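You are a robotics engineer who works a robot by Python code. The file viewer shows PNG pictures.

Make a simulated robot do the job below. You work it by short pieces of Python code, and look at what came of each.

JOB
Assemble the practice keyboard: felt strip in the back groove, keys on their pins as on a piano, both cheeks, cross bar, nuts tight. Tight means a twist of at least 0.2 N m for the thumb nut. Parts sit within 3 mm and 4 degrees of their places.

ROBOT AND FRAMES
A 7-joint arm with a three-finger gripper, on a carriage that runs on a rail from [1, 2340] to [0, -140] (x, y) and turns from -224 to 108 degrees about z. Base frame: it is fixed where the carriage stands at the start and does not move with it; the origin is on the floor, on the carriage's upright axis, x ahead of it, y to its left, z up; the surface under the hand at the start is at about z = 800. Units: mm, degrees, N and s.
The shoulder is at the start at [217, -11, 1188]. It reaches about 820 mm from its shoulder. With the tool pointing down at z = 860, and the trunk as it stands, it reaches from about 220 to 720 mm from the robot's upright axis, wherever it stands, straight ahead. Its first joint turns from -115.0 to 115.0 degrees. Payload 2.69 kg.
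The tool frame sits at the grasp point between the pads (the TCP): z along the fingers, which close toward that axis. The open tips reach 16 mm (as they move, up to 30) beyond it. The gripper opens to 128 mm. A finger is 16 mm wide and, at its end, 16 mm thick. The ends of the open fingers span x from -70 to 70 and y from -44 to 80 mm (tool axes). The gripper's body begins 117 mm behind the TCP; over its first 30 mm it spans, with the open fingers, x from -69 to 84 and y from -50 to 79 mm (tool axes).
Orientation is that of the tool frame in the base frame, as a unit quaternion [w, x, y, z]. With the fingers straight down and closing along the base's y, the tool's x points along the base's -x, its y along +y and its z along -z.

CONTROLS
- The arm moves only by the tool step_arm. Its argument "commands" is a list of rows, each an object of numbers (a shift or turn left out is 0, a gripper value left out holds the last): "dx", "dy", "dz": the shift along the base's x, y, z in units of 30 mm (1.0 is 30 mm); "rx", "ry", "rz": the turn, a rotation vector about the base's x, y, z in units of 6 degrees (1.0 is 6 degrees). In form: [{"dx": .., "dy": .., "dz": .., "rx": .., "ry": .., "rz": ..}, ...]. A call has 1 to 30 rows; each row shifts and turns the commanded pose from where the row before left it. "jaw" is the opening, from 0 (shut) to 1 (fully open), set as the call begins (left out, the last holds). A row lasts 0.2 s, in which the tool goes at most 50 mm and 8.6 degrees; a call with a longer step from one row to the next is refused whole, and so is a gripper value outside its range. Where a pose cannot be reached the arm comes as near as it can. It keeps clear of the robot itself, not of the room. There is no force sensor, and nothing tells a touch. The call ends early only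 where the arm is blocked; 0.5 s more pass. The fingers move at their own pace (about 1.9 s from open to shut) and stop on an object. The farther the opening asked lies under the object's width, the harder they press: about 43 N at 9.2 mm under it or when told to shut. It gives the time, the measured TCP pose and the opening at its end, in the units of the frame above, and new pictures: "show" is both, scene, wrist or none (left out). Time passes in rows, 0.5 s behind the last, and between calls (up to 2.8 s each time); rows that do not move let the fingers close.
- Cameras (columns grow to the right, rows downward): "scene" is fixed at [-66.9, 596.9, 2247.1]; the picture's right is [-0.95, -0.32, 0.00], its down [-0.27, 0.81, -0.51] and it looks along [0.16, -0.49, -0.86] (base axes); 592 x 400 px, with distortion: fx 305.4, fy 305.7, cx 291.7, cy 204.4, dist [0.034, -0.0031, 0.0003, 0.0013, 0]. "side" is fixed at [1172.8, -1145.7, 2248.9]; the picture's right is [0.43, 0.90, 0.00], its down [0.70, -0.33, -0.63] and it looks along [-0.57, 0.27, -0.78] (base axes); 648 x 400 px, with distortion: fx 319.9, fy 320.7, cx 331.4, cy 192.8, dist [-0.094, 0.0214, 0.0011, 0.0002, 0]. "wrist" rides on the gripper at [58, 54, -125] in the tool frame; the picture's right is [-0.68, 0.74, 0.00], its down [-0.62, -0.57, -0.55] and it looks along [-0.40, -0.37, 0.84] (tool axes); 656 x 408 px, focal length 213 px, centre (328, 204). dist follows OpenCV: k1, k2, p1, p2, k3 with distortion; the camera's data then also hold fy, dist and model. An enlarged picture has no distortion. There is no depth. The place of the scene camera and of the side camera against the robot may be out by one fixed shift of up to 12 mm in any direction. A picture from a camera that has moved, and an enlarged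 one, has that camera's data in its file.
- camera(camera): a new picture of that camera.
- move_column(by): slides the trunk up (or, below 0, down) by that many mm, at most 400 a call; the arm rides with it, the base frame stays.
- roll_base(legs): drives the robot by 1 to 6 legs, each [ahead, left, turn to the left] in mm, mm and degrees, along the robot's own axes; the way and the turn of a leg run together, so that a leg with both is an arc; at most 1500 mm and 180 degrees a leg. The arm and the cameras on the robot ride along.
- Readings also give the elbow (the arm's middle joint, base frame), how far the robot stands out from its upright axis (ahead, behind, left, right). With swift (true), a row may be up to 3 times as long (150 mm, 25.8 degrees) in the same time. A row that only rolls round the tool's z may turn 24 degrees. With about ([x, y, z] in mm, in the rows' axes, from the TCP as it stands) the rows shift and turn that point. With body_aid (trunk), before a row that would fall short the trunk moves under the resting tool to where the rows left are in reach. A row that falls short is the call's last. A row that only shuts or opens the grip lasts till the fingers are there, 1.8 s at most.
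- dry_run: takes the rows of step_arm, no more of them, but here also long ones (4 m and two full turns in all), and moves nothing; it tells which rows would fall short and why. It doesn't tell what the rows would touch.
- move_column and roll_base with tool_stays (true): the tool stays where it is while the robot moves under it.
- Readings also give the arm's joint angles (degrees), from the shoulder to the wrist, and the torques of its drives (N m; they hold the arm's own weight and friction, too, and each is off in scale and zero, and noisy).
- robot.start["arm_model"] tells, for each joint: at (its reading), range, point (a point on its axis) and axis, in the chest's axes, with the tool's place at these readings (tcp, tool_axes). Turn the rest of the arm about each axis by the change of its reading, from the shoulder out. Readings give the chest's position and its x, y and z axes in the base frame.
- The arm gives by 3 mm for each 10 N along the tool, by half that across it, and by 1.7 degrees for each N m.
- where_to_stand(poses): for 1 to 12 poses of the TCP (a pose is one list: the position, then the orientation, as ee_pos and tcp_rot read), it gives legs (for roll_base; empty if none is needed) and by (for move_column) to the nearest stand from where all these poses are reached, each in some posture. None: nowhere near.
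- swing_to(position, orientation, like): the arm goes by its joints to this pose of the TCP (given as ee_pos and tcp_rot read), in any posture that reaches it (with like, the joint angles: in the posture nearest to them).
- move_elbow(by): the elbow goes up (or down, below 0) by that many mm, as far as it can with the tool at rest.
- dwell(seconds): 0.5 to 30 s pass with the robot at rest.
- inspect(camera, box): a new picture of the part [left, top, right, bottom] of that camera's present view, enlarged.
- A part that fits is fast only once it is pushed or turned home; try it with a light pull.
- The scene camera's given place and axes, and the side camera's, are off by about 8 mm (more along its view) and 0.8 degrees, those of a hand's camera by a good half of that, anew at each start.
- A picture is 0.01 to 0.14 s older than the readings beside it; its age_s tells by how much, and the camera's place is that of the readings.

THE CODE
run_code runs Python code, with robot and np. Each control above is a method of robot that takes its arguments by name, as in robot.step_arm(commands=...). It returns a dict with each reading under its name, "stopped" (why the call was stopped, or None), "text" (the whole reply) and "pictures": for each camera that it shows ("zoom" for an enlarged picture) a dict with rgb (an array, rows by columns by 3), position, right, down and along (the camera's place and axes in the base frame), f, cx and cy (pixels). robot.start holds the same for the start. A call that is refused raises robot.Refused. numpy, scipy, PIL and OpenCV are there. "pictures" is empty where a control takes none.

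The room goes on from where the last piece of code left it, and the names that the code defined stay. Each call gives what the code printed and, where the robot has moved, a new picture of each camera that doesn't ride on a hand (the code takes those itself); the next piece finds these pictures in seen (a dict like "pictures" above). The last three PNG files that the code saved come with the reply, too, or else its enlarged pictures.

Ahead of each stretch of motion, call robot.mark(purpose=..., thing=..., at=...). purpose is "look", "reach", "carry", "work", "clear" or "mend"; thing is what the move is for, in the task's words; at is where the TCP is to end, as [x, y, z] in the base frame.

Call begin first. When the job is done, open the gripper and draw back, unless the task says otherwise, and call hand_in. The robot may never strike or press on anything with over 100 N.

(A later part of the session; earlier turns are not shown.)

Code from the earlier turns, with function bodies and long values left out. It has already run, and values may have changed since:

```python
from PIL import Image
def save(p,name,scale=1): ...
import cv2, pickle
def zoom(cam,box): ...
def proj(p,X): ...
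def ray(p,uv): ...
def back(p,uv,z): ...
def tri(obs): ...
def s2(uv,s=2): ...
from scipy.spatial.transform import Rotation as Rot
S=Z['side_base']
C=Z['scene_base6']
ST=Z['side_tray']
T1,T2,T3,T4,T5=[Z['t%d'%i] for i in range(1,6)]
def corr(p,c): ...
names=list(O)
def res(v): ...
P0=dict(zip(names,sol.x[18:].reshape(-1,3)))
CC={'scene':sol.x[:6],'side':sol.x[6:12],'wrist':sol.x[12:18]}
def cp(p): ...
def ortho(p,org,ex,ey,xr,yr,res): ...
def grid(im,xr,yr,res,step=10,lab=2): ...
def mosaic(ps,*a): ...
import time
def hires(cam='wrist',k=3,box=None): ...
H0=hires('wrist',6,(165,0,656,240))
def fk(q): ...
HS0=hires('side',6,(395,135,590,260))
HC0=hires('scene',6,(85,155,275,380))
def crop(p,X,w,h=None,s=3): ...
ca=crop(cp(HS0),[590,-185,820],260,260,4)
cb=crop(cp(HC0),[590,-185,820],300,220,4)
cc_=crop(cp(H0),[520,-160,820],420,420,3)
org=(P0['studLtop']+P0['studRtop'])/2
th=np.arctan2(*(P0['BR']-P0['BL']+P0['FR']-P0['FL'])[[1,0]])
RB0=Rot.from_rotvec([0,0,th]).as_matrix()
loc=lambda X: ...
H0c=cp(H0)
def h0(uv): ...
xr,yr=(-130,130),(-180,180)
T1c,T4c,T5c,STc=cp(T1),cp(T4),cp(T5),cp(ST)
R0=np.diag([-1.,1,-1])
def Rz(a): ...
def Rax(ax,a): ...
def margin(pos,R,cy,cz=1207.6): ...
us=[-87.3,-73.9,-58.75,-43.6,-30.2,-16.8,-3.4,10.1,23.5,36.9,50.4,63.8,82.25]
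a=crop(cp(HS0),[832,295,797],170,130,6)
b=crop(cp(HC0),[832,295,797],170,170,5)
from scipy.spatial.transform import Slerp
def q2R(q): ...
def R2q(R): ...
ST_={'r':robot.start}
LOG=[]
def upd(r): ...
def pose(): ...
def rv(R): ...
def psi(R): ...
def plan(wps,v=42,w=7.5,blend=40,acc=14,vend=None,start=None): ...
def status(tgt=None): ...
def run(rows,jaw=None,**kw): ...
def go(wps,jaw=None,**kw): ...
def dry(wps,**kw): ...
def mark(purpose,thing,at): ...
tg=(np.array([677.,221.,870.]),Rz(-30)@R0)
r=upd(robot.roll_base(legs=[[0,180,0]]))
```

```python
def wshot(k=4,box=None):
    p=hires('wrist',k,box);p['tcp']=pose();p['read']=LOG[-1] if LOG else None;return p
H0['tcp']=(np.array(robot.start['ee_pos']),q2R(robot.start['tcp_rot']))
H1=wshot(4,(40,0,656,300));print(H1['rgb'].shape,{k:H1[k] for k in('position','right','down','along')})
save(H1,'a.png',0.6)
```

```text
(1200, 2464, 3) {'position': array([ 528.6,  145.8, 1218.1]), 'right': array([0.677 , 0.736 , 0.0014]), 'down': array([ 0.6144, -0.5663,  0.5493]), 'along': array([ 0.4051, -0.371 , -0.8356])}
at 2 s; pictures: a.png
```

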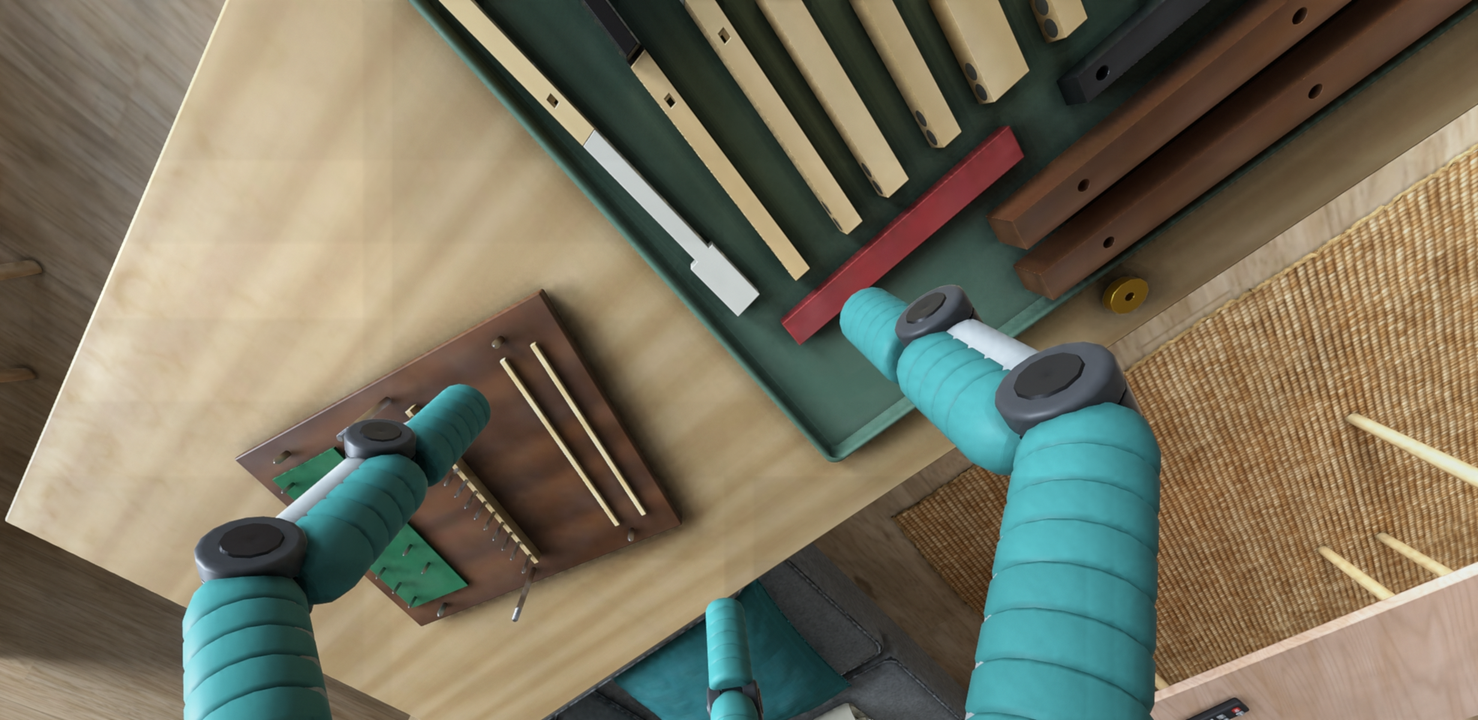

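```python
src=r'''
from scipy.ndimage import map_coordinates, gaussian_filter1d
def Rv(v): return cv2.Rodrigues(np.radians(np.asarray(v,float)))[0]
def g6(P,n): return np.array([P.get(n+'.'+s,0.) for s in('x','y','z','a','b','c')])
def s6(P,n,v):
    for s,x in zip(('x','y','z','a','b','c'),v): P[n+'.'+s]=float(x)
def n6(n,which='xyzabc'): return [n+'.'+s for s in which]
def opose(P,n):
    v=g6(P,n);return Rv([0,0,v[5]])@Rv([v[3],0,0])@Rv([0,v[4],0]),v[:3]
def setpose(P,n,R,t):
    e=Rot.from_matrix(R).as_euler('ZXY',degrees=True);s6(P,n,[*t,e[1],e[2],e[0]])
CAMT=np.array([58.,54,-125])
def view(P,p):
    q=dict(p);A=np.stack([p['right'],p['down'],p['along']],1);U,_,Vt=np.linalg.svd(A);A=U@Vt;pos=p['position']
    c=g6(P,p['cam'])
    if p['cam']=='wrist':
        pos=pos+A@c[:3];A=A@Rv(c[3:])
        if 'id' in p:
            e=g6(P,p['id']);Re=Rv(e[3:]);t0=p['tcp'][0];pos=t0+Re@(pos-t0)+e[:3];A=Re@A
    else: pos=pos+c[:3];A=Rv(c[3:])@A
    q.update(position=pos,right=A[:,0],down=A[:,1],along=A[:,2]);return q
def boxedges(nm,lo,hi,mode='sil',sides='LRFB',trim=1.5):
    x0,y0,z0=lo;x1,y1,z1=hi;E={}
    for s,a,b,n in(('L',(x0,y0+trim),(x0,y1-trim),(-1,0)),('R',(x1,y0+trim),(x1,y1-trim),(1,0)),('F',(x0+trim,y0),(x1-trim,y0),(0,-1)),('B',(x0+trim,y1),(x1-trim,y1),(0,1))):
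        if s in sides: E[nm+s]=(a,b,n,z0,z1,mode)
    return E
KT={'k1':'A','k2':'b','k3':'C','k4':'D','k5':'b','k6':'T','k7':'b','k8':'C','k9':'b','k10':'E','k11':'E','k12':'b','k13':'G'}
def geom(P,n):
    E={};B=[]
    def add(nm,lo,hi,mode='sil',sides='LRFB',occ=True,trim=1.5):
        E.update(boxedges(nm,lo,hi,mode,sides,trim))
        if occ:B.append((np.array(lo,float),np.array(hi,float)))
    if n=='base':
        add('out',(-P['bw'],-P['bl'],-12),(P['bw'],P['bl'],0),'far')
        add('green',(-P['gw'],P['g0'],0),(P['gw'],P['g1'],P['gh']),'top')
        add('bal',(-P['rw'],P['pv']-P['rt'],0),(P['rw'],P['pv']+P['rt'],P['rh']),'top')
        for k in('r1','r2'): add(k,(-P['rw'],P[k]-P['qt'],0),(P['rw'],P[k]+P['qt'],P['qh']),'sil')
    elif n in KT:
        T=KT[n];w=P['w'+T]/2;H=P['Hk'];Lr=P['Lr']
        add('wood',(-w,-P['Lw'],0),(w,Lr,H),'sil','LRB')
        add('hole',(-P['hx'],-P['hy'],H-1),(P['hx'],P['hy'],H),'top',occ=False,trim=0.8)
        if T=='b':
            add('blk',(-w,-P['Lb'],0),(w,-P['Lw'],H),'near','LRF');B.append((np.array([-4.8,-P['Lb']+6,0]),np.array([4.8,-P['Lw'],H+12])))
        else:
            Hw=P['Hw'];hc=P['hc'+T];hw=P['hw']/2
            add('tail',(-w,-P['Ls'],0),(w,-P['Lw'],Hw),'sil','LR')
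            add('head',(hc-hw,-P['Lf'],0),(hc+hw,-P['Ls'],Hw),'sil','LRF')
    elif n=='felt': add('f',(-P['fl'],-P['fw'],0),(P['fl'],P['fw'],P['fh']))
    elif n in('ch1','ch2'): add('c',(-P['cw'],-P['cl0'],0),(P['cw'],P['cl1'],P['chh']))
    elif n=='bar': add('b',(-P['al'],-P['aw'],0),(P['al'],P['aw'],P['ah']))
    return E,B
def finger_caps(g):
    r=g/2+8;s=np.clip((r-FG['r0'])/FG['L'],-1,1);dz=FG['L']*np.sqrt(1-s*s);zk=FG['z0']+dz
    out=[]
    for a in(90,-30,210):
        e=np.array([np.cos(np.radians(a)),np.sin(np.radians(a)),0]);z=np.array([0,0,1.])
        pts=[(e*FG['r0']+z*FG['z0'],10),(e*r+z*zk,10),(e*r+z*(zk+FG['D']-6),8.5)]
        for (a_,ra),(b_,rb) in zip(pts[:-1],pts[1:]):
            for t in np.linspace(0,1,14): out.append((a_+(b_-a_)*t,max(ra,rb) if ra==rb else rb))
        out+= [(e*(r+6)+z*zk,13),(e*(r+8)+z*(zk+30),12)]
    return out
FG=dict(r0=28.,z0=-112.,L=78.,D=64.)
def fmask(p):
    if p['cam']!='wrist' or 'tcp' not in p: return None
    if 'fm' in p: return p['fm']
    h,w=p['rgb'].shape[:2];s=4
    im=cv2.resize(p['rgb'],(w//s,h//s),interpolation=cv2.INTER_AREA).astype(float)
    teal=((im[...,2]>0.88*im[...,1])&(im[...,1]>1.45*im[...,0]+4)&(im[...,2]>1.45*im[...,0]+4)).astype(np.uint8)
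    teal=cv2.morphologyEx(teal,cv2.MORPH_OPEN,np.ones((5,5),np.uint8))
    p['fm']=cv2.dilate(teal,np.ones((5,5),np.uint8));return p['fm']
def occluded(P,objs,cam,X):
    o=np.zeros(len(X),bool)
    for n in objs:
        R,t=opose(P,n);c=(cam-t)@R;d=(X-t)@R-c
        for lo,hi in geom(P,n)[1]:
            with np.errstate(all='ignore'):
                a=(lo+0.25-c)/d;b=(hi-0.25-c)/d
            t0=np.minimum(a,b).max(1);t1=np.maximum(a,b).min(1)
            o|=(t0<t1)&(t0<0.999)&(t1>0)
    return o
def detect(P,p,objs,rng=1.5,occ=None,only=None,thr=2.0):
    """rng: search range in mm; returns measurements"""
    q=view(P,p);im=p['rgb'];h,w=im.shape[:2];M=[];fm=fmask(p)
    for n in objs:
        R,t=opose(P,n);c=(q['position']-t)@R
        for en,(a,b,nn,z0,z1,mode) in geom(P,n)[0].items():
            if only and not only(n,en):continue
            near=(c[0]-a[0])*nn[0]+(c[1]-a[1])*nn[1]>0
            if (mode=='far' and near) or (mode=='near' and not near):continue
            lev=0 if (mode in('sil','near') and near) else 1;z=(z0,z1)[lev]
            A=R@[*a,z]+t;Bq=R@[*b,z]+t;L=np.linalg.norm(Bq-A);N=int(np.clip(L/1.5,5,120))
            X=A+(Bq-A)*np.linspace(0,1,N)[:,None];dep=(X-q['position'])@q['along']
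            ok=dep>30
            if ok.sum()<4:continue
            X=X[ok];dep=dep[ok];uv=proj(q,X);tg=uv[-1]-uv[0];ln=np.linalg.norm(tg)
            if ln<5:continue
            tg/=ln;nr=np.array([-tg[1],tg[0]]);rp=np.maximum(rng*q['f']/dep*0.8,2.0);mx=int(np.ceil(min(rp.max(),40)))+4
            ok=(uv[:,0]>mx)&(uv[:,0]<w-mx)&(uv[:,1]>mx)&(uv[:,1]<h-mx)
            ok&=~occluded(P,occ or objs,q['position'],X)
            if fm is not None: ok&=fm[(uv[:,1]//4).astype(int).clip(0,fm.shape[0]-1),(uv[:,0]//4).astype(int).clip(0,fm.shape[1]-1)]==0
            if ok.sum()<4:continue
            uv=uv[ok];rp=rp[ok];s=np.arange(-mx,mx+.01,0.5)
            G=(uv[:,None,None]+s[None,:,None,None]*nr+np.array([-1.,0,1])[None,None,:,None]*tg).astype(np.float32)
            v=cv2.remap(im,G[...,0].reshape(len(uv),-1),G[...,1].reshape(len(uv),-1),cv2.INTER_LINEAR).astype(float).reshape(len(uv),len(s),3,3).mean(2)
            g=np.linalg.norm(gaussian_filter1d(v,1.6,axis=1,order=1,mode='nearest'),axis=2)*2
            pk=np.zeros(g.shape,bool);pk[:,1:-1]=(g[:,1:-1]>=g[:,:-2])&(g[:,1:-1]>g[:,2:])
            sc=np.where(pk&(np.abs(s)[None]<=rp[:,None]),g*np.exp(-0.5*(s[None]/rp[:,None])**2),0);j=sc.argmax(1);i=np.arange(len(uv))
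            ok=sc[i,j]>thr
            if ok.sum()<4:continue
            i=i[ok];j=j[ok];d=s[j]+0.25*(g[i,j-1]-g[i,j+1])/(g[i,j-1]-2*g[i,j]+g[i,j+1]-1e-9);x=(uv[i]-uv[0])@tg
            rs=np.random.RandomState(0);best=None
            for _ in range(40):
                k,l=rs.choice(len(x),2,replace=False)
                if abs(x[k]-x[l])<1e-6:continue
                inl=np.abs(d-d[k]-(d[l]-d[k])/(x[l]-x[k])*(x-x[k]))<0.6
                if best is None or inl.sum()>best.sum():best=inl
            if best is None or best.sum()<max(4,0.4*len(x)):continue
            co=np.polyfit(x[best],d[best],1);m,sd=x[best].mean(),x[best].std()
            pts=np.array([uv[0]+tg*xx+nr*np.polyval(co,xx) for xx in(m-sd,m+sd)])
            dm=np.median(dep);sig=np.hypot(np.hypot(0.25,0.06*q['f']/dm),0.9/np.sqrt(best.sum()))*(1 if sd>8 else 1.5)
            M.append(dict(p=p,n=n,e=en,lev=lev,pts=pts,sig=sig,all=uv[0]+tg*x[best][:,None]+nr*d[best][:,None],mm=dm/q['f']))
    return M
def resid(P,M):
    V={};G={};r=[]
    for m in M:
        k=id(m['p'])
        if k not in V:V[k]=view(P,m['p'])
        q=V[k];n=m['n']
        if n not in G:G[n]=(opose(P,n),geom(P,n)[0])
        (R,t),E=G[n]
        if 'X' in m:
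            r+=list((proj(q,R@m['X'](P)+t)[0]-m['uv'])/m['sig']);continue
        a,b,nn,z0,z1,mode=E[m['e']];z=(z0,z1)[m['lev']]
        A=R@[*a,z]+t-q['position'];B=R@[*b,z]+t-q['position']
        c=(A[1]*B[2]-A[2]*B[1],A[2]*B[0]-A[0]*B[2],A[0]*B[1]-A[1]*B[0]);l=(q['right']@c,q['down']@c,q['along']@c);s=(l[0]**2+l[1]**2)**.5*m['sig']
        for u,v in m['pts']: r.append(((u-q['cx'])*l[0]+(v-q['cy'])*l[1]+q['f']*l[2])/s)
    return np.array(r)
def solve(P,M,free,prior={},ties=None,its=6):
    """free: names; prior: name->(mean,sigma)"""
    free=list(free);x=np.array([P.get(k,0.) for k in free]);nM=2*len(M)
    def f(x):
        P.update(zip(free,map(float,x)))
        if ties:ties(P)
        return np.r_[resid(P,M),[(P.get(k,0.)-m)/s for k,(m,s) in prior.items()]]
    for it in range(its):
        r=f(x)
        if it in(0,2):
            J=np.stack([(f(x+1e-3*e)-r)/1e-3 for e in np.eye(len(x))],1)
        sc=max(1.5,2*np.median(np.abs(r[:nM])));w=np.ones(len(r));w[:nM]=1/(1+(r[:nM]/sc)**2)
        Hs=J.T@(J*w[:,None])+1e-4*np.eye(len(x));x=x-np.linalg.solve(Hs,J.T@(w*r))
    r=f(x);return r[:nM],dict(zip(free,np.sqrt(np.diag(np.linalg.inv(Hs)))))
def overlay(P,p,objs,M=(),name='a.png',box=None,s=1):
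    q=view(P,p);im=p['rgb'].copy()
    for n in objs:
        R,t=opose(P,n)
        for en,(a,b,nn,z0,z1,mode) in geom(P,n)[0].items():
            X=np.array([R@[*a,z1]+t,R@[*b,z1]+t])
            if ((X-q['position'])@q['along']).min()<20:continue
            u=(proj(q,X)*16).astype(int);cv2.line(im,tuple(map(int,u[0])),tuple(map(int,u[1])),(255,0,255),1,cv2.LINE_AA,4)
    for m in M:
        if m['p'] is p and 'all' in m:
            for u in m['all']:cv2.circle(im,(int(u[0]*16),int(u[1]*16)),20,(0,255,0) if m['lev'] else (255,255,0),-1,cv2.LINE_AA,4)
    if box:im=im[box[1]:box[3],box[0]:box[2]]
    save({'rgb':im},name,s)
'''
exec(src)
P=dict(bw=125,bl=171,gw=94.8,g0=-154.7,g1=-76.2,gh=5.4,rw=94.8,pv=17.4,rt=2.5,rh=15.5,r1=113.4,r2=143.5,qt=2.5,qh=6,
 wA=12.7,wb=12.6,wC=12.7,wD=16.1,wT=22.9,wE=12.7,wG=12.7,Hk=20.,Hw=20.5,Lr=141.5,Lw=28.3,Lb=129,Ls=130.8,Lf=181,hx=2.2,hy=3.2,hw=22.9,
 hcA=-1.7,hcC=5.1,hcD=0,hcT=0,hcE=-5.1,hcG=1.7,fl=93.7,fw=11.6,fh=13.5,cw=12,cl0=163,cl1=163,chh=38,al=120.5,aw=8,ah=23)
s6(P,'base',[*org,0,0,np.degrees(th)]);s6(P,'scene',CC['scene']);s6(P,'side',CC['side'])
A=np.stack([H0['right'],H0['down'],H0['along']],1);s6(P,'wrist',np.r_[CC['wrist'][:3]@A,CC['wrist'][3:]@A])
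ky={'k2':159.3,'k3':204.7}
for i in range(1,14):
    n='k%d'%i;h=P0.get(n+'h',None)
    if h is None:h=[497.7,ky[n],0]
    s6(P,n,[h[0],h[1],790.7,0,0,-89.8 if i>1 else 93.5])
s6(P,'felt',[670.6,220.8,790.7,0,0,90.2]);s6(P,'ch1',[714.5,447.6,790.7,0,0,0.25]);s6(P,'ch2',[760.9,447.8,790.7,0,0,0.25]);s6(P,'bar',[669,472.6,790.7,0,0,90.25])
H0['id']='v0';H1['id']='v1'
KEYS=['k%d'%i for i in range(1,14)];TRAY=KEYS+['felt','ch1','ch2','bar'];ALL=['base']+TRAY
overlay(P,H1,ALL,name='a.png',box=(380,0,2000,1100));overlay(P,HC0,ALL,name='b.png');overlay(P,HS0,ALL,name='c.png')
```

```text
at 2 s; pictures: a.png, b.png, c.png
```

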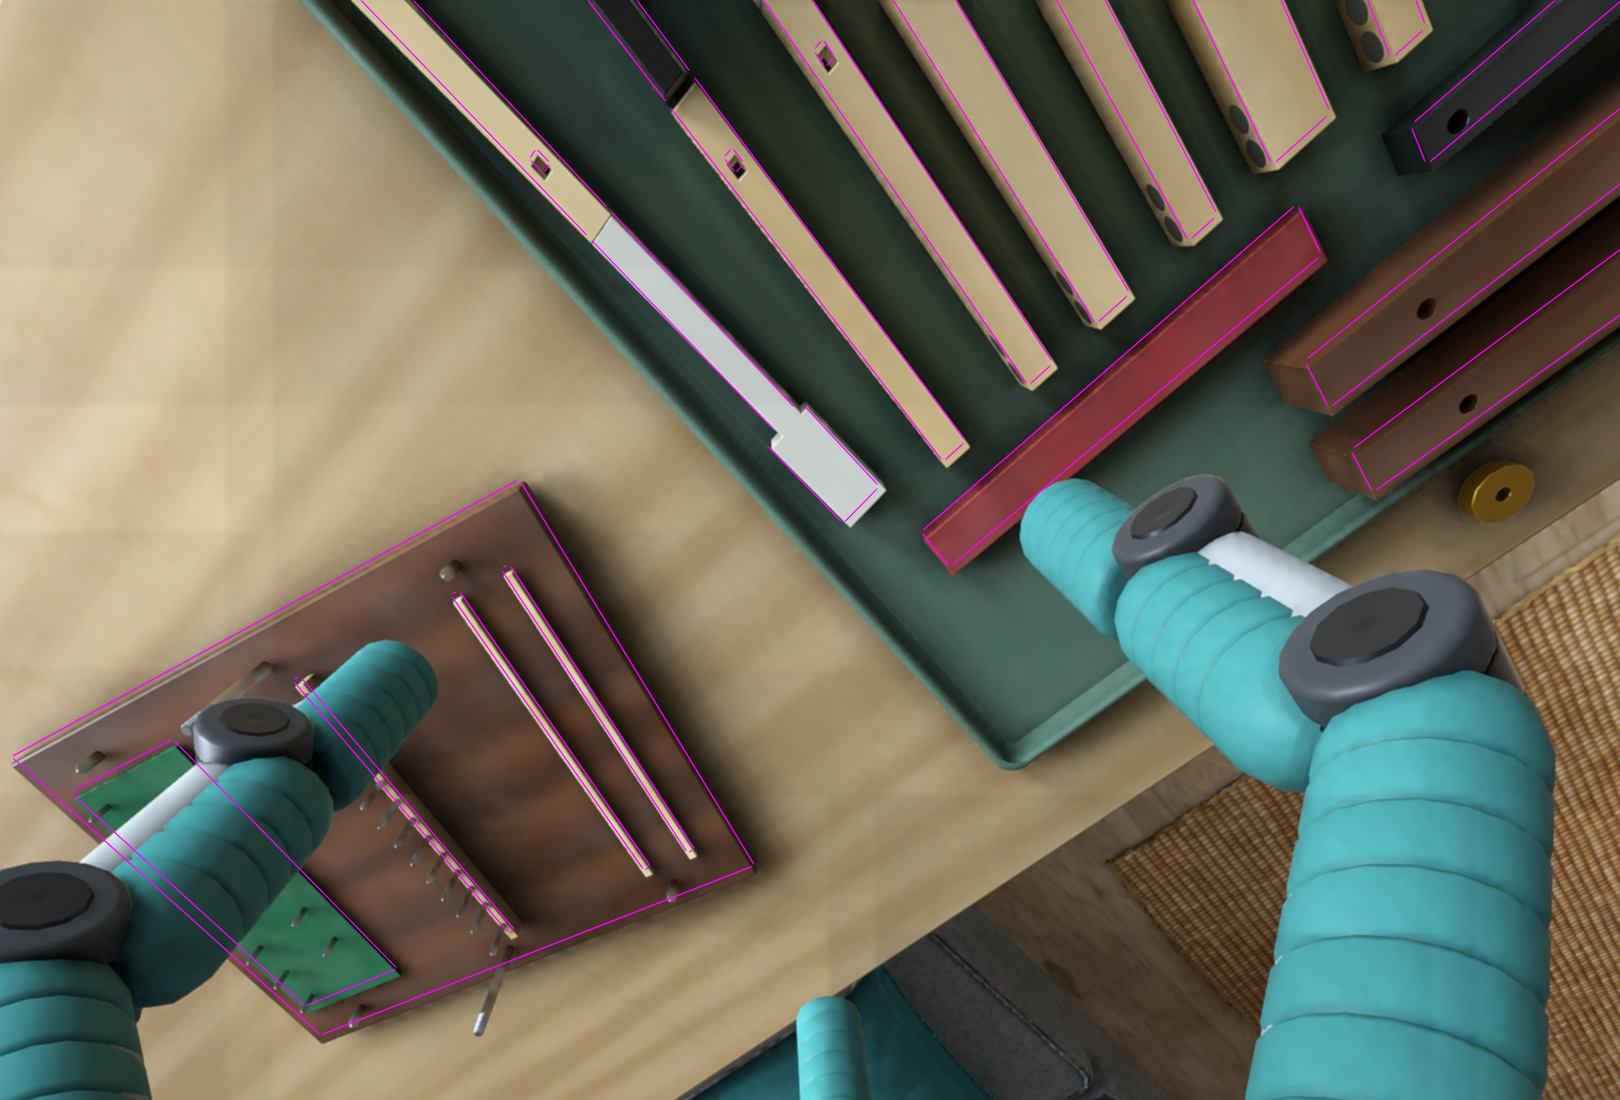

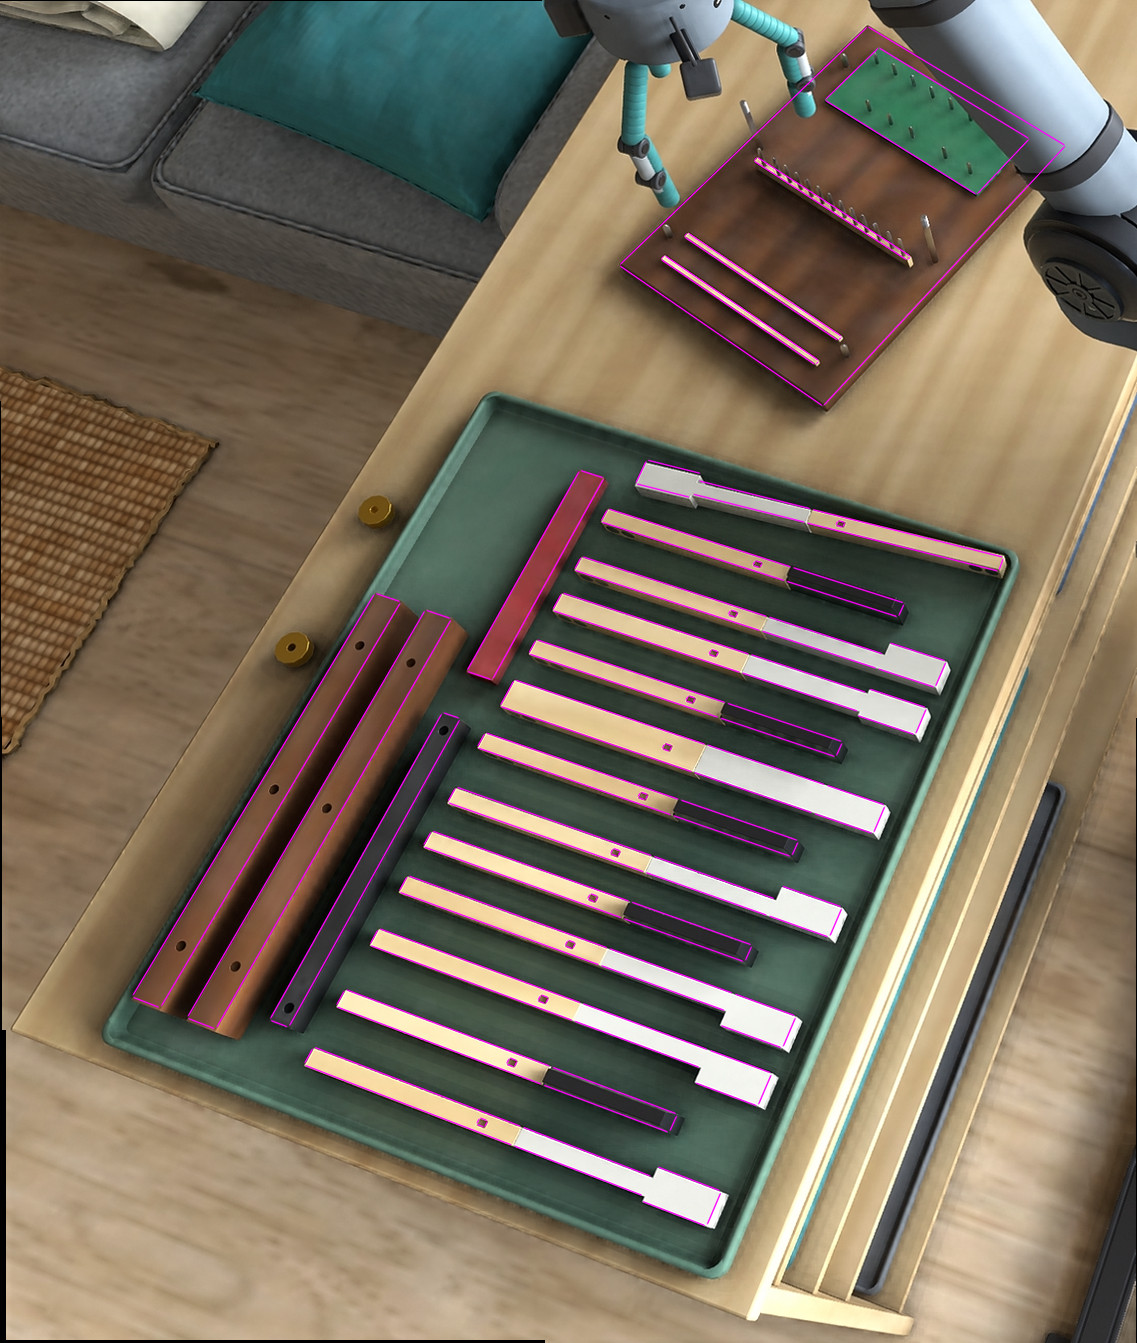

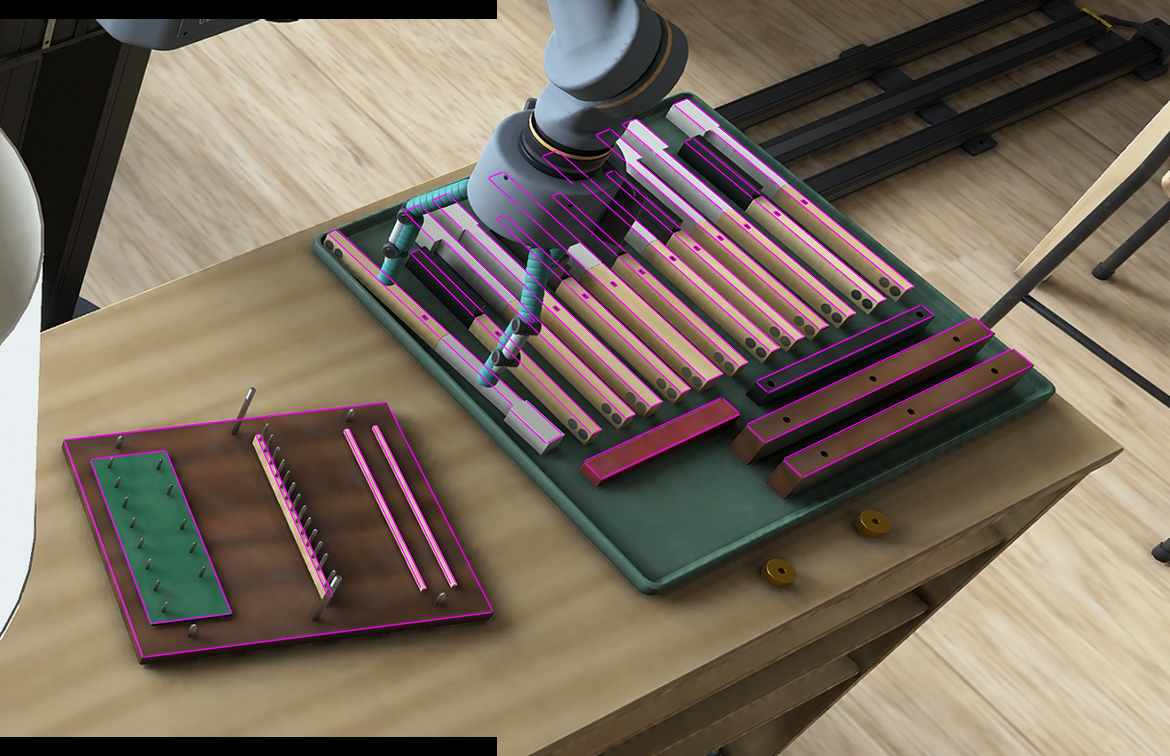

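```python
tg=(np.array([677.,221.,865.]),Rz(-29.8)@R0)
go([(tg[0]+[0,0,70],tg[1]),tg],jaw=0.37,blend=70)
H2=wshot(3);H2['id']='v2';print({k:H2[k] for k in('position','right','down','along')},ST_['r']['chest position'])
overlay(P,H2,ALL,name='a.png',s=0.8)
```

```text
10 rows t 4.4 pos [676.4 222.  863.6] psi -29.80 tilt [-0.0014  0.0024] grip 47.7 q [-10.1, 7.0, 66.4, 70.7, -12.9, 50.1, 19.4] tq [-0.01, 1.93, -15.6, -3.96, 0.08, -0.03, 0.03] stopped None err [-0.6  1.  -1.4] [0.14 0.08 0.  ]
{'position': array([650.7, 297.5, 987.1]), 'right': array([ 0.953 ,  0.3029, -0.0018]), 'down': array([ 0.2546, -0.7976,  0.5467]), 'along': array([ 0.1642, -0.5215, -0.8374])} [0.3, 170.2, 1207.8]
at 4 s; pictures: scene, side, a.png
```

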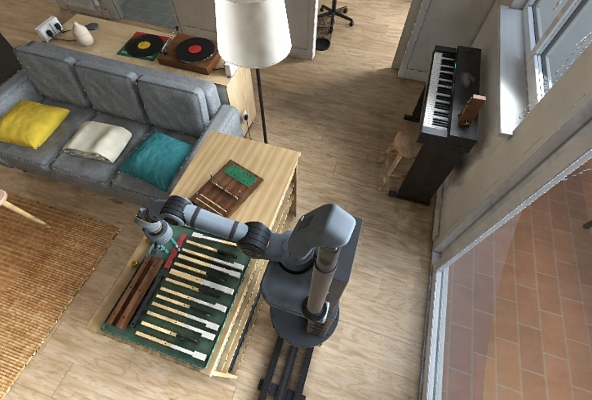

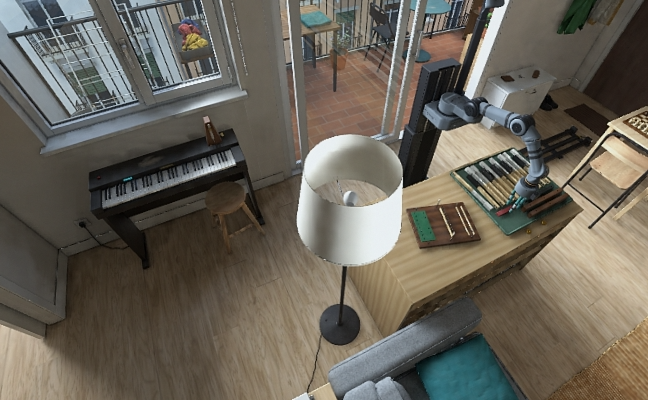

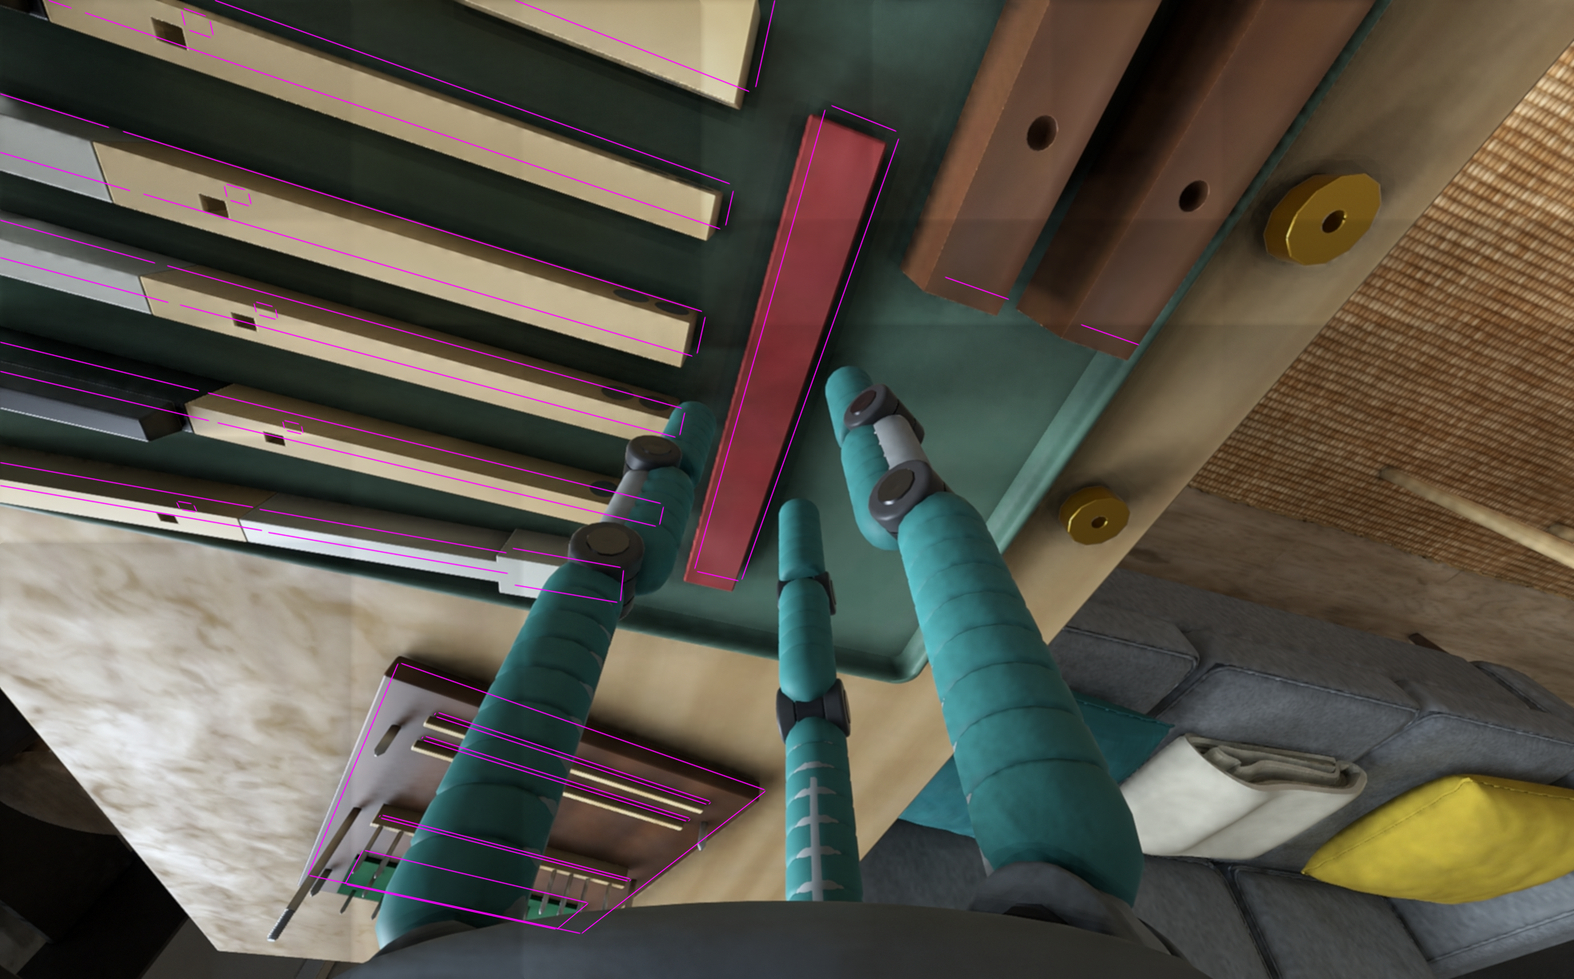

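```python
def pm(p,n,X,uv,sig=1.5): return dict(p=p,n=n,X=(X if callable(X) else (lambda P,X=np.array(X,float):X)),uv=np.array(uv,float),sig=sig,e='pt')
hole=lambda P:np.array([0,0,P['Hk']])
PM=[pm(H2,n,hole,s2(uv,0.8),2) for n,uv in dict(k5=(170,33),k4=(213,206),k3=(243,321),k2=(275,438),k1=(168,518)).items()]
PM+=[pm(H1,n,hole,(uv[0]+380,uv[1])) for n,uv in dict(k1=(541,167),k2=(736,167),k3=(826,59)).items()]
P['dv']=121.2
cha=lambda P:np.array([0,-P['dv'],P['chh']])
PM+=[pm(H2,'ch1',cha,s2((1042,133),0.8),2),pm(H2,'ch2',cha,s2((1193,196),0.8),2),pm(H1,'ch1',cha,(1806,309)),pm(H1,'ch2',cha,(1848,404))]
PM+=[pm(H2,'base',lambda P:np.array([-P['rw'],P['r2'],P['qh']]),s2((428,719),0.8),3),pm(H2,'base',lambda P:np.array([P['rw'],P['r1'],P['qh']]),s2((681,828),0.8),3)]
PM+=[pm(H1,'base',lambda P:np.array([-P['gw'],P['g0'],P['gh']]),(455,798)),pm(H1,'base',lambda P:np.array([P['gw'],P['g1'],P['gh']]),(780,973)),pm(H1,'base',lambda P:np.array([-P['rw'],P['r2'],P['qh']]),(888,570))]
P['tz']=790.7
def ties(P):
    for n in TRAY:P[n+'.z']=P['tz']
DIM=['bw','bl','gw','g0','g1','gh','rw','pv','rt','rh','r1','r2','qt','qh','wA','wb','wC','wD','wT','wE','wG','Hk','Hw','Lr','Lw','Lb','Ls','Lf','hx','hy','hw','hcA','hcC','hcD','hcT','hcE','hcG','fl','fw','fh','cw','cl0','cl1','chh','al','aw','ah','dv']
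D0={k:P[k] for k in DIM}
def priors(vs):
    pr={k:(D0[k],1.5) for k in DIM}
    for k in('Lw','Ls'):pr[k]=(D0[k],0.01)
    for c,s,a in(('scene',10,0.5),('side',10,0.5),('wrist',2.5,0.3)):
        for i,k in enumerate(n6(c)):pr[k]=(0,s if i<3 else a)
    for v in vs:
        for i,k in enumerate(n6(v['id'])):pr[k]=(0,0.5 if i<3 else 0.08)
    return pr
WV=[H0,H1,H2]
free=DIM+['tz']+n6('base','xyzc')+sum([n6(n,'xyc') for n in TRAY],[])+n6('scene')+n6('side')+n6('wrist')+sum([n6(v['id']) for v in WV],[])
t=time.time()
M=sum([detect(P,p,ALL,2.0) for p in(HC0,HS0,H0)],[])
r,sd=solve(P,M+PM,free,priors(WV),ties);print(len(M),np.median(abs(r)),r[-2*len(PM):].round(1),time.time()-t)
for rng in(1.5,0.8):
    M=sum([detect(P,p,ALL,rng) for p in[HC0,HS0]+WV],[])
    r,sd=solve(P,M+PM,free,priors(WV),ties);print(len(M),np.median(abs(r)),np.mean(abs(r)>3),time.time()-t)
print({k:round(P[k],2) for k in DIM+['tz']})
for n in['scene','side','wrist','v0','v1','v2']+ALL:print(n,g6(P,n).round(2),[round(sd.get(k,0),2) for k in n6(n)])
overlay(P,H2,ALL,M,'a.png',s=0.8);overlay(P,H0,ALL,M,'b.png',(0,200,1400,1440))
```

```text
286 0.4120950676404185 [-0.3 -0.2  0.6 -0.2  0.9  0.3 -0.1 -0.2  0.5 -0.2 -0.3  0.4  0.2 -0.5
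 -0.1 -0.2 -0.3 -0.   0.5 -0.2 -0.4 -0.1 -0.4 -0.2 -1.7  1.3  0.4 -0.
 -0.6 -1.1  0.1 -0.2 -0.7  0.7] 8.490483283996582
408 0.3907808050225767 0.05411764705882353 18.845625400543213
407 0.3657827864309354 0.045990566037735846 28.40552592277527
{'bw': 125.57, 'bl': 169.84, 'gw': 94.65, 'g0': -152.97, 'g1': -74.6, 'gh': 4.35, 'rw': 94.67, 'pv': 18.6, 'rt': 2.44, 'rh': 15.18, 'r1': 113.5, 'r2': 143.66, 'qt': 2.02, 'qh': 7.11, 'wA': 12.56, 'wb': 12.59, 'wC': 12.53, 'wD': 15.9, 'wT': 22.6, 'wE': 11.95, 'wG': 12.46, 'Hk': 19.95, 'Hw': 19.85, 'Lr': 140.82, 'Lw': 28.3, 'Lb': 129.11, 'Ls': 130.8, 'Lf': 180.99, 'hx': 2.28, 'hy': 3.27, 'hw': 22.44, 'hcA': -1.67, 'hcC': 5.14, 'hcD': 0.33, 'hcT': -0.01, 'hcE': -5.24, 'hcG': 1.67, 'fl': 93.82, 'fw': 11.7, 'fh': 12.56, 'cw': 12.13, 'cl0': 164.07, 'cl1': 163.86, 'chh': 36.89, 'al': 119.99, 'aw': 8.87, 'ah': 22.12, 'dv': 120.99, 'tz': 796.05}
scene [ -4.57  -8.34 -17.85   0.47  -0.15  -0.24] [np.float64(2.86), np.float64(2.91), np.float64(2.96), np.float64(0.04), np.float64(0.06), np.float64(0.14)]
side [ 0.6  -8.5  -6.35  0.24 -0.08  0.  ] [np.float64(3.25), np.float64(2.22), np.float64(3.13), np.float64(0.03), np.float64(0.03), np.float64(0.14)]
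wrist [-0.16 -7.27 -6.61  0.3   0.18  0.43] [np.float64(1.44), np.float64(1.75), np.float64(2.08), np.float64(0.05), np.float64(0.09), np.float64(0.12)]
v0 [ 0.46 -0.01  0.31  0.02 -0.04 -0.03] [np.float64(0.42), np.float64(0.38), np.float64(0.32), np.float64(0.05), np.float64(0.05), np.float64(0.05)]
v1 [-1.01 -0.4  -0.51  0.03  0.06 -0.04] [np.float64(0.39), np.float64(0.36), np.float64(0.32), np.float64(0.05), np.float64(0.05), np.float64(0.05)]
v2 [ 0.56  0.46  0.26 -0.05 -0.02  0.05] [np.float64(0.47), np.float64(0.47), np.float64(0.38), np.float64(0.05), np.float64(0.05), np.float64(0.05)]
base [ 575.22 -190.97  801.94    0.      0.    -17.25] [np.float64(1.32), np.float64(1.44), np.float64(2.49), 0, 0, np.float64(0.14)]
k1 [441.09 110.95 796.05   0.     0.    94.11] [np.float64(1.39), np.float64(1.64), 0, 0, 0, np.float64(0.14)]
k2 [491.17 165.17 796.05   0.     0.   -89.8 ] [np.float64(1.38), np.float64(1.56), 0, 0, 0, np.float64(0.14)]
k3 [491.05 210.48 796.05   0.     0.   -89.8 ] [np.float64(1.42), np.float64(1.58), 0, 0, 0, np.float64(0.14)]
k4 [491.06 245.65 796.05   0.     0.   -89.83] [np.float64(1.45), np.float64(1.59), 0, 0, 0, np.float64(0.14)]
k5 [490.99 285.91 796.05   0.     0.   -89.84] [np.float64(1.5), np.float64(1.61), 0, 0, 0, np.float64(0.14)]
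k6 [490.92 325.97 796.05   0.     0.   -89.76] [np.float64(1.55), np.float64(1.63), 0, 0, 0, np.float64(0.14)]
k7 [490.68 365.72 796.05   0.     0.   -89.49] [np.float64(1.6), np.float64(1.66), 0, 0, 0, np.float64(0.15)]
k8 [490.67 411.68 796.05   0.     0.   -89.76] [np.float64(1.67), np.float64(1.69), 0, 0, 0, np.float64(0.14)]
k9 [490.61 446.63 796.05   0.     0.   -89.61] [np.float64(1.74), np.float64(1.71), 0, 0, 0, np.float64(0.15)]
k10 [490.46 481.7  796.05   0.     0.   -89.74] [np.float64(1.78), np.float64(1.74), 0, 0, 0, np.float64(0.15)]
k11 [490.34 521.95 796.05   0.     0.   -89.76] [np.float64(1.84), np.float64(1.77), 0, 0, 0, np.float64(0.14)]
k12 [490.26 567.59 796.05   0.     0.   -89.81] [np.float64(1.93), np.float64(1.8), 0, 0, 0, np.float64(0.15)]
k13 [490.18 609.59 796.05   0.     0.   -89.79] [np.float64(1.99), np.float64(1.84), 0, 0, 0, np.float64(0.14)]
felt [664.03 226.08 796.05   0.     0.    90.18] [np.float64(1.31), np.float64(1.35), 0, 0, 0, np.float64(0.14)]
ch1 [7.0808e+02 4.5269e+02 7.9605e+02 0.0000e+00 0.0000e+00 1.0000e-01] [np.float64(1.61), np.float64(1.66), 0, 0, 0, np.float64(0.14)]
ch2 [7.5429e+02 4.5286e+02 7.9605e+02 0.0000e+00 0.0000e+00 1.2000e-01] [np.float64(1.6), np.float64(1.63), 0, 0, 0, np.float64(0.14)]
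bar [662.69 477.64 796.05   0.     0.    90.1 ] [np.float64(1.67), np.float64(1.52), 0, 0, 0, np.float64(0.15)]
at 4 s; pictures: a.png, b.png
```

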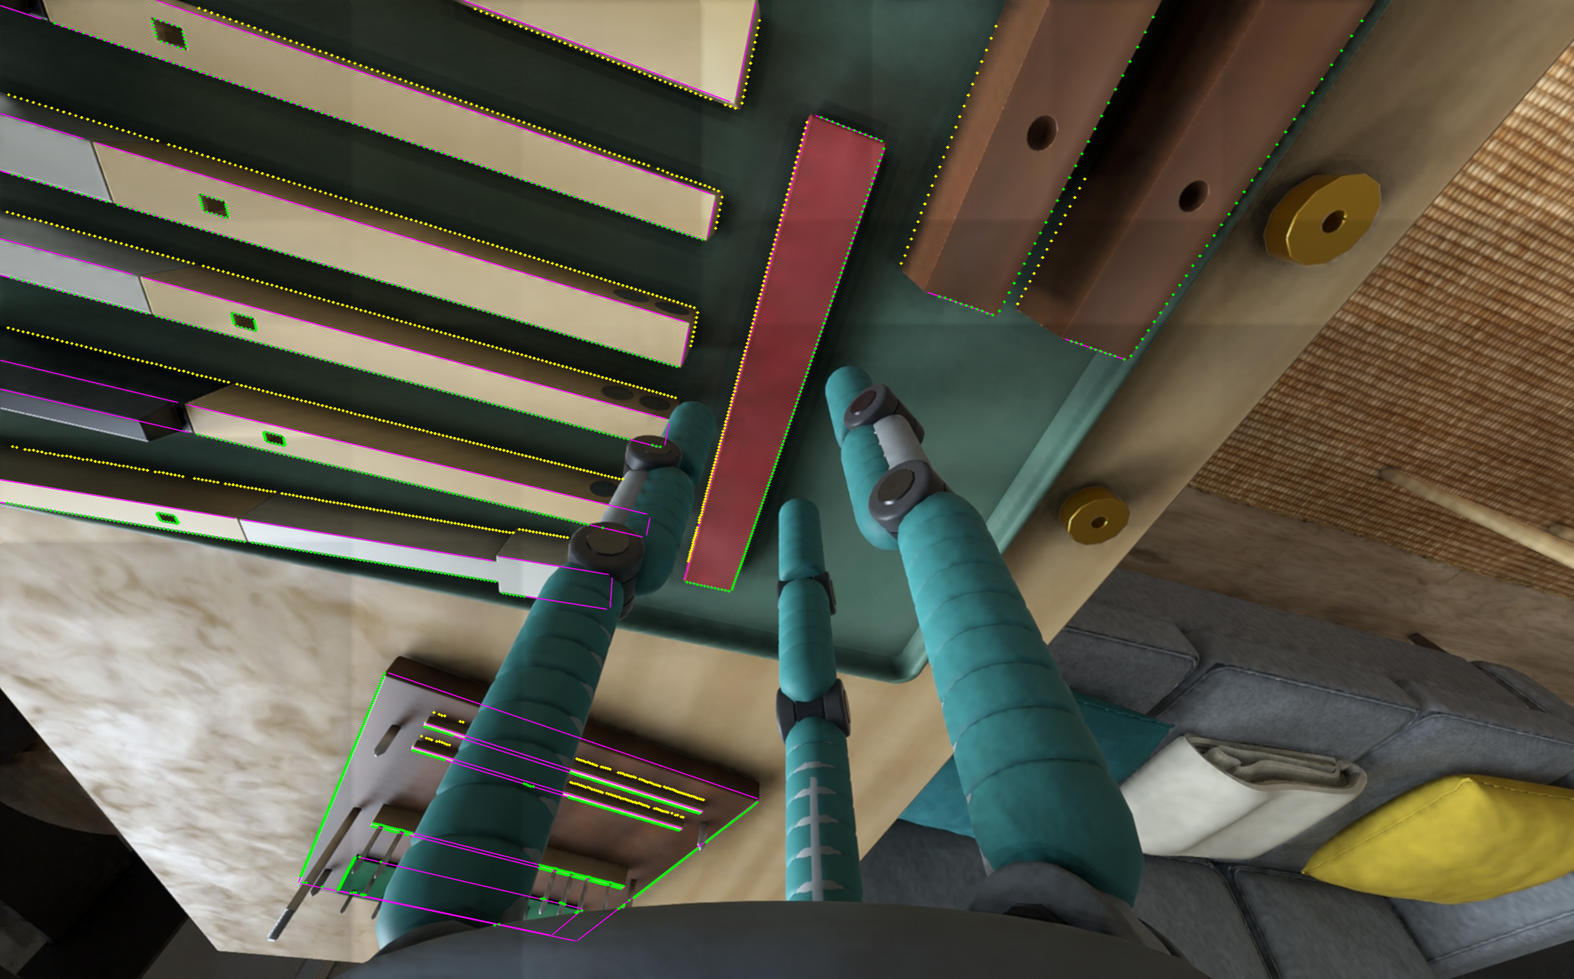

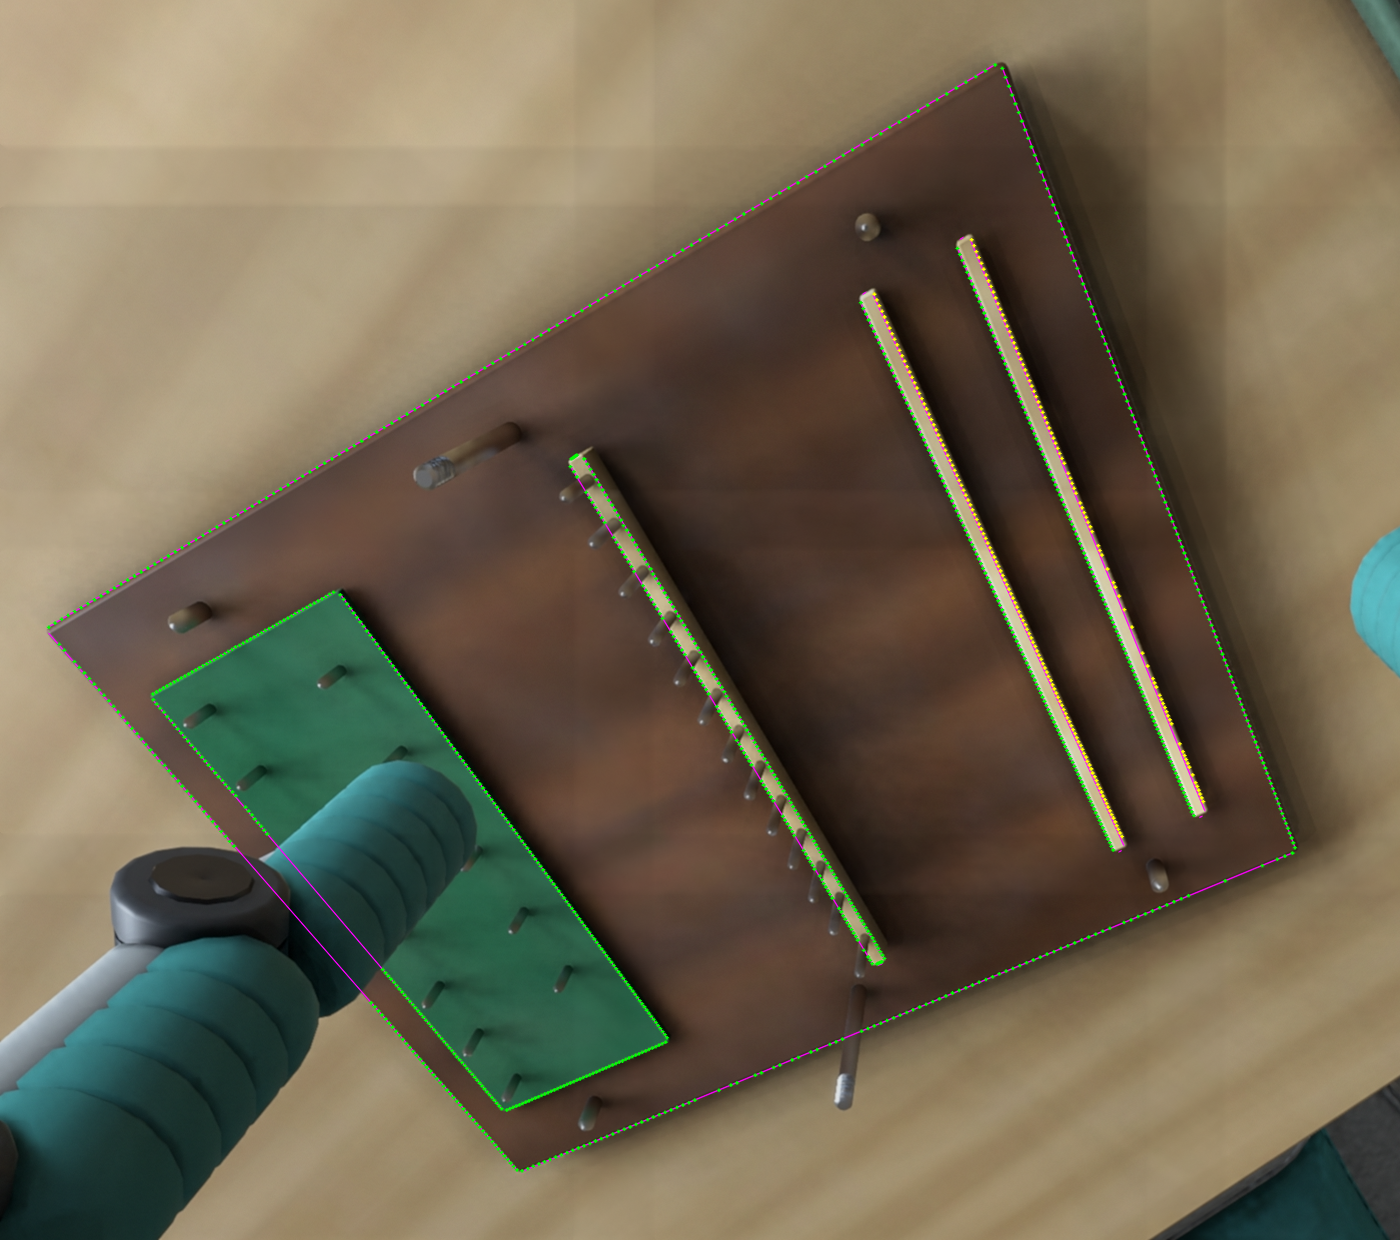

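```python
def toolview(P,p):
    q=view({k:v for k,v in P.items() if k.startswith('wrist')},{k:v for k,v in p.items() if k!='id'})
    A=np.stack([p['right'],p['down'],p['along']],1)
    Rt=A@CAMR.T;t=p['position']-Rt@CAMT
    q['position']=(q['position']-t)@Rt
    for a in('right','down','along'):q[a]=q[a]@Rt
    return q
CAMR=np.mean([p['tcp'][1].T@np.stack([p['right'],p['down'],p['along']],1) for p in WV],0);U,_,Vt=np.linalg.svd(CAMR);CAMR=U@Vt
print(CAMR.round(4),[(p['tcp'][1].T@(p['position']-p['tcp'][0])).round(2) for p in WV])
CAMT=np.mean([(p['tcp'][1].T@(p['position']-p['tcp'][0])) for p in WV],0)
F2=wshot(6,(255,140,385,260));save(F2,'a.png',1.5)
ims=[]
for a in(90,-30,210):
    e=np.array([np.cos(np.radians(a)),np.sin(np.radians(a)),0])
    ims.append(crop(toolview({},H1),e*72+[0,0,0],240,240,2)['rgb'])
Image.fromarray(np.hstack(ims)).save('b.png')
tp,tR=pose()
a=hires('side',6,(490,170,560,230));b=hires('scene',6,(130,215,220,275))
Image.fromarray(np.hstack([crop(view(P,a),tp,160,160,5)['rgb'],crop(view(P,b),tp,160,160,5)['rgb']])).save('c.png')
```

```text
[[-6.760e-01 -6.158e-01 -4.047e-01]
 [ 7.369e-01 -5.650e-01 -3.711e-01]
 [-1.000e-04 -5.491e-01  8.357e-01]] [array([  59.3,   53.1, -123.6]), array([  58.51,   53.98, -123.6 ]), array([  60.12,   52.92, -123.28])]
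at 4 s; pictures: a.png, b.png, c.png
```

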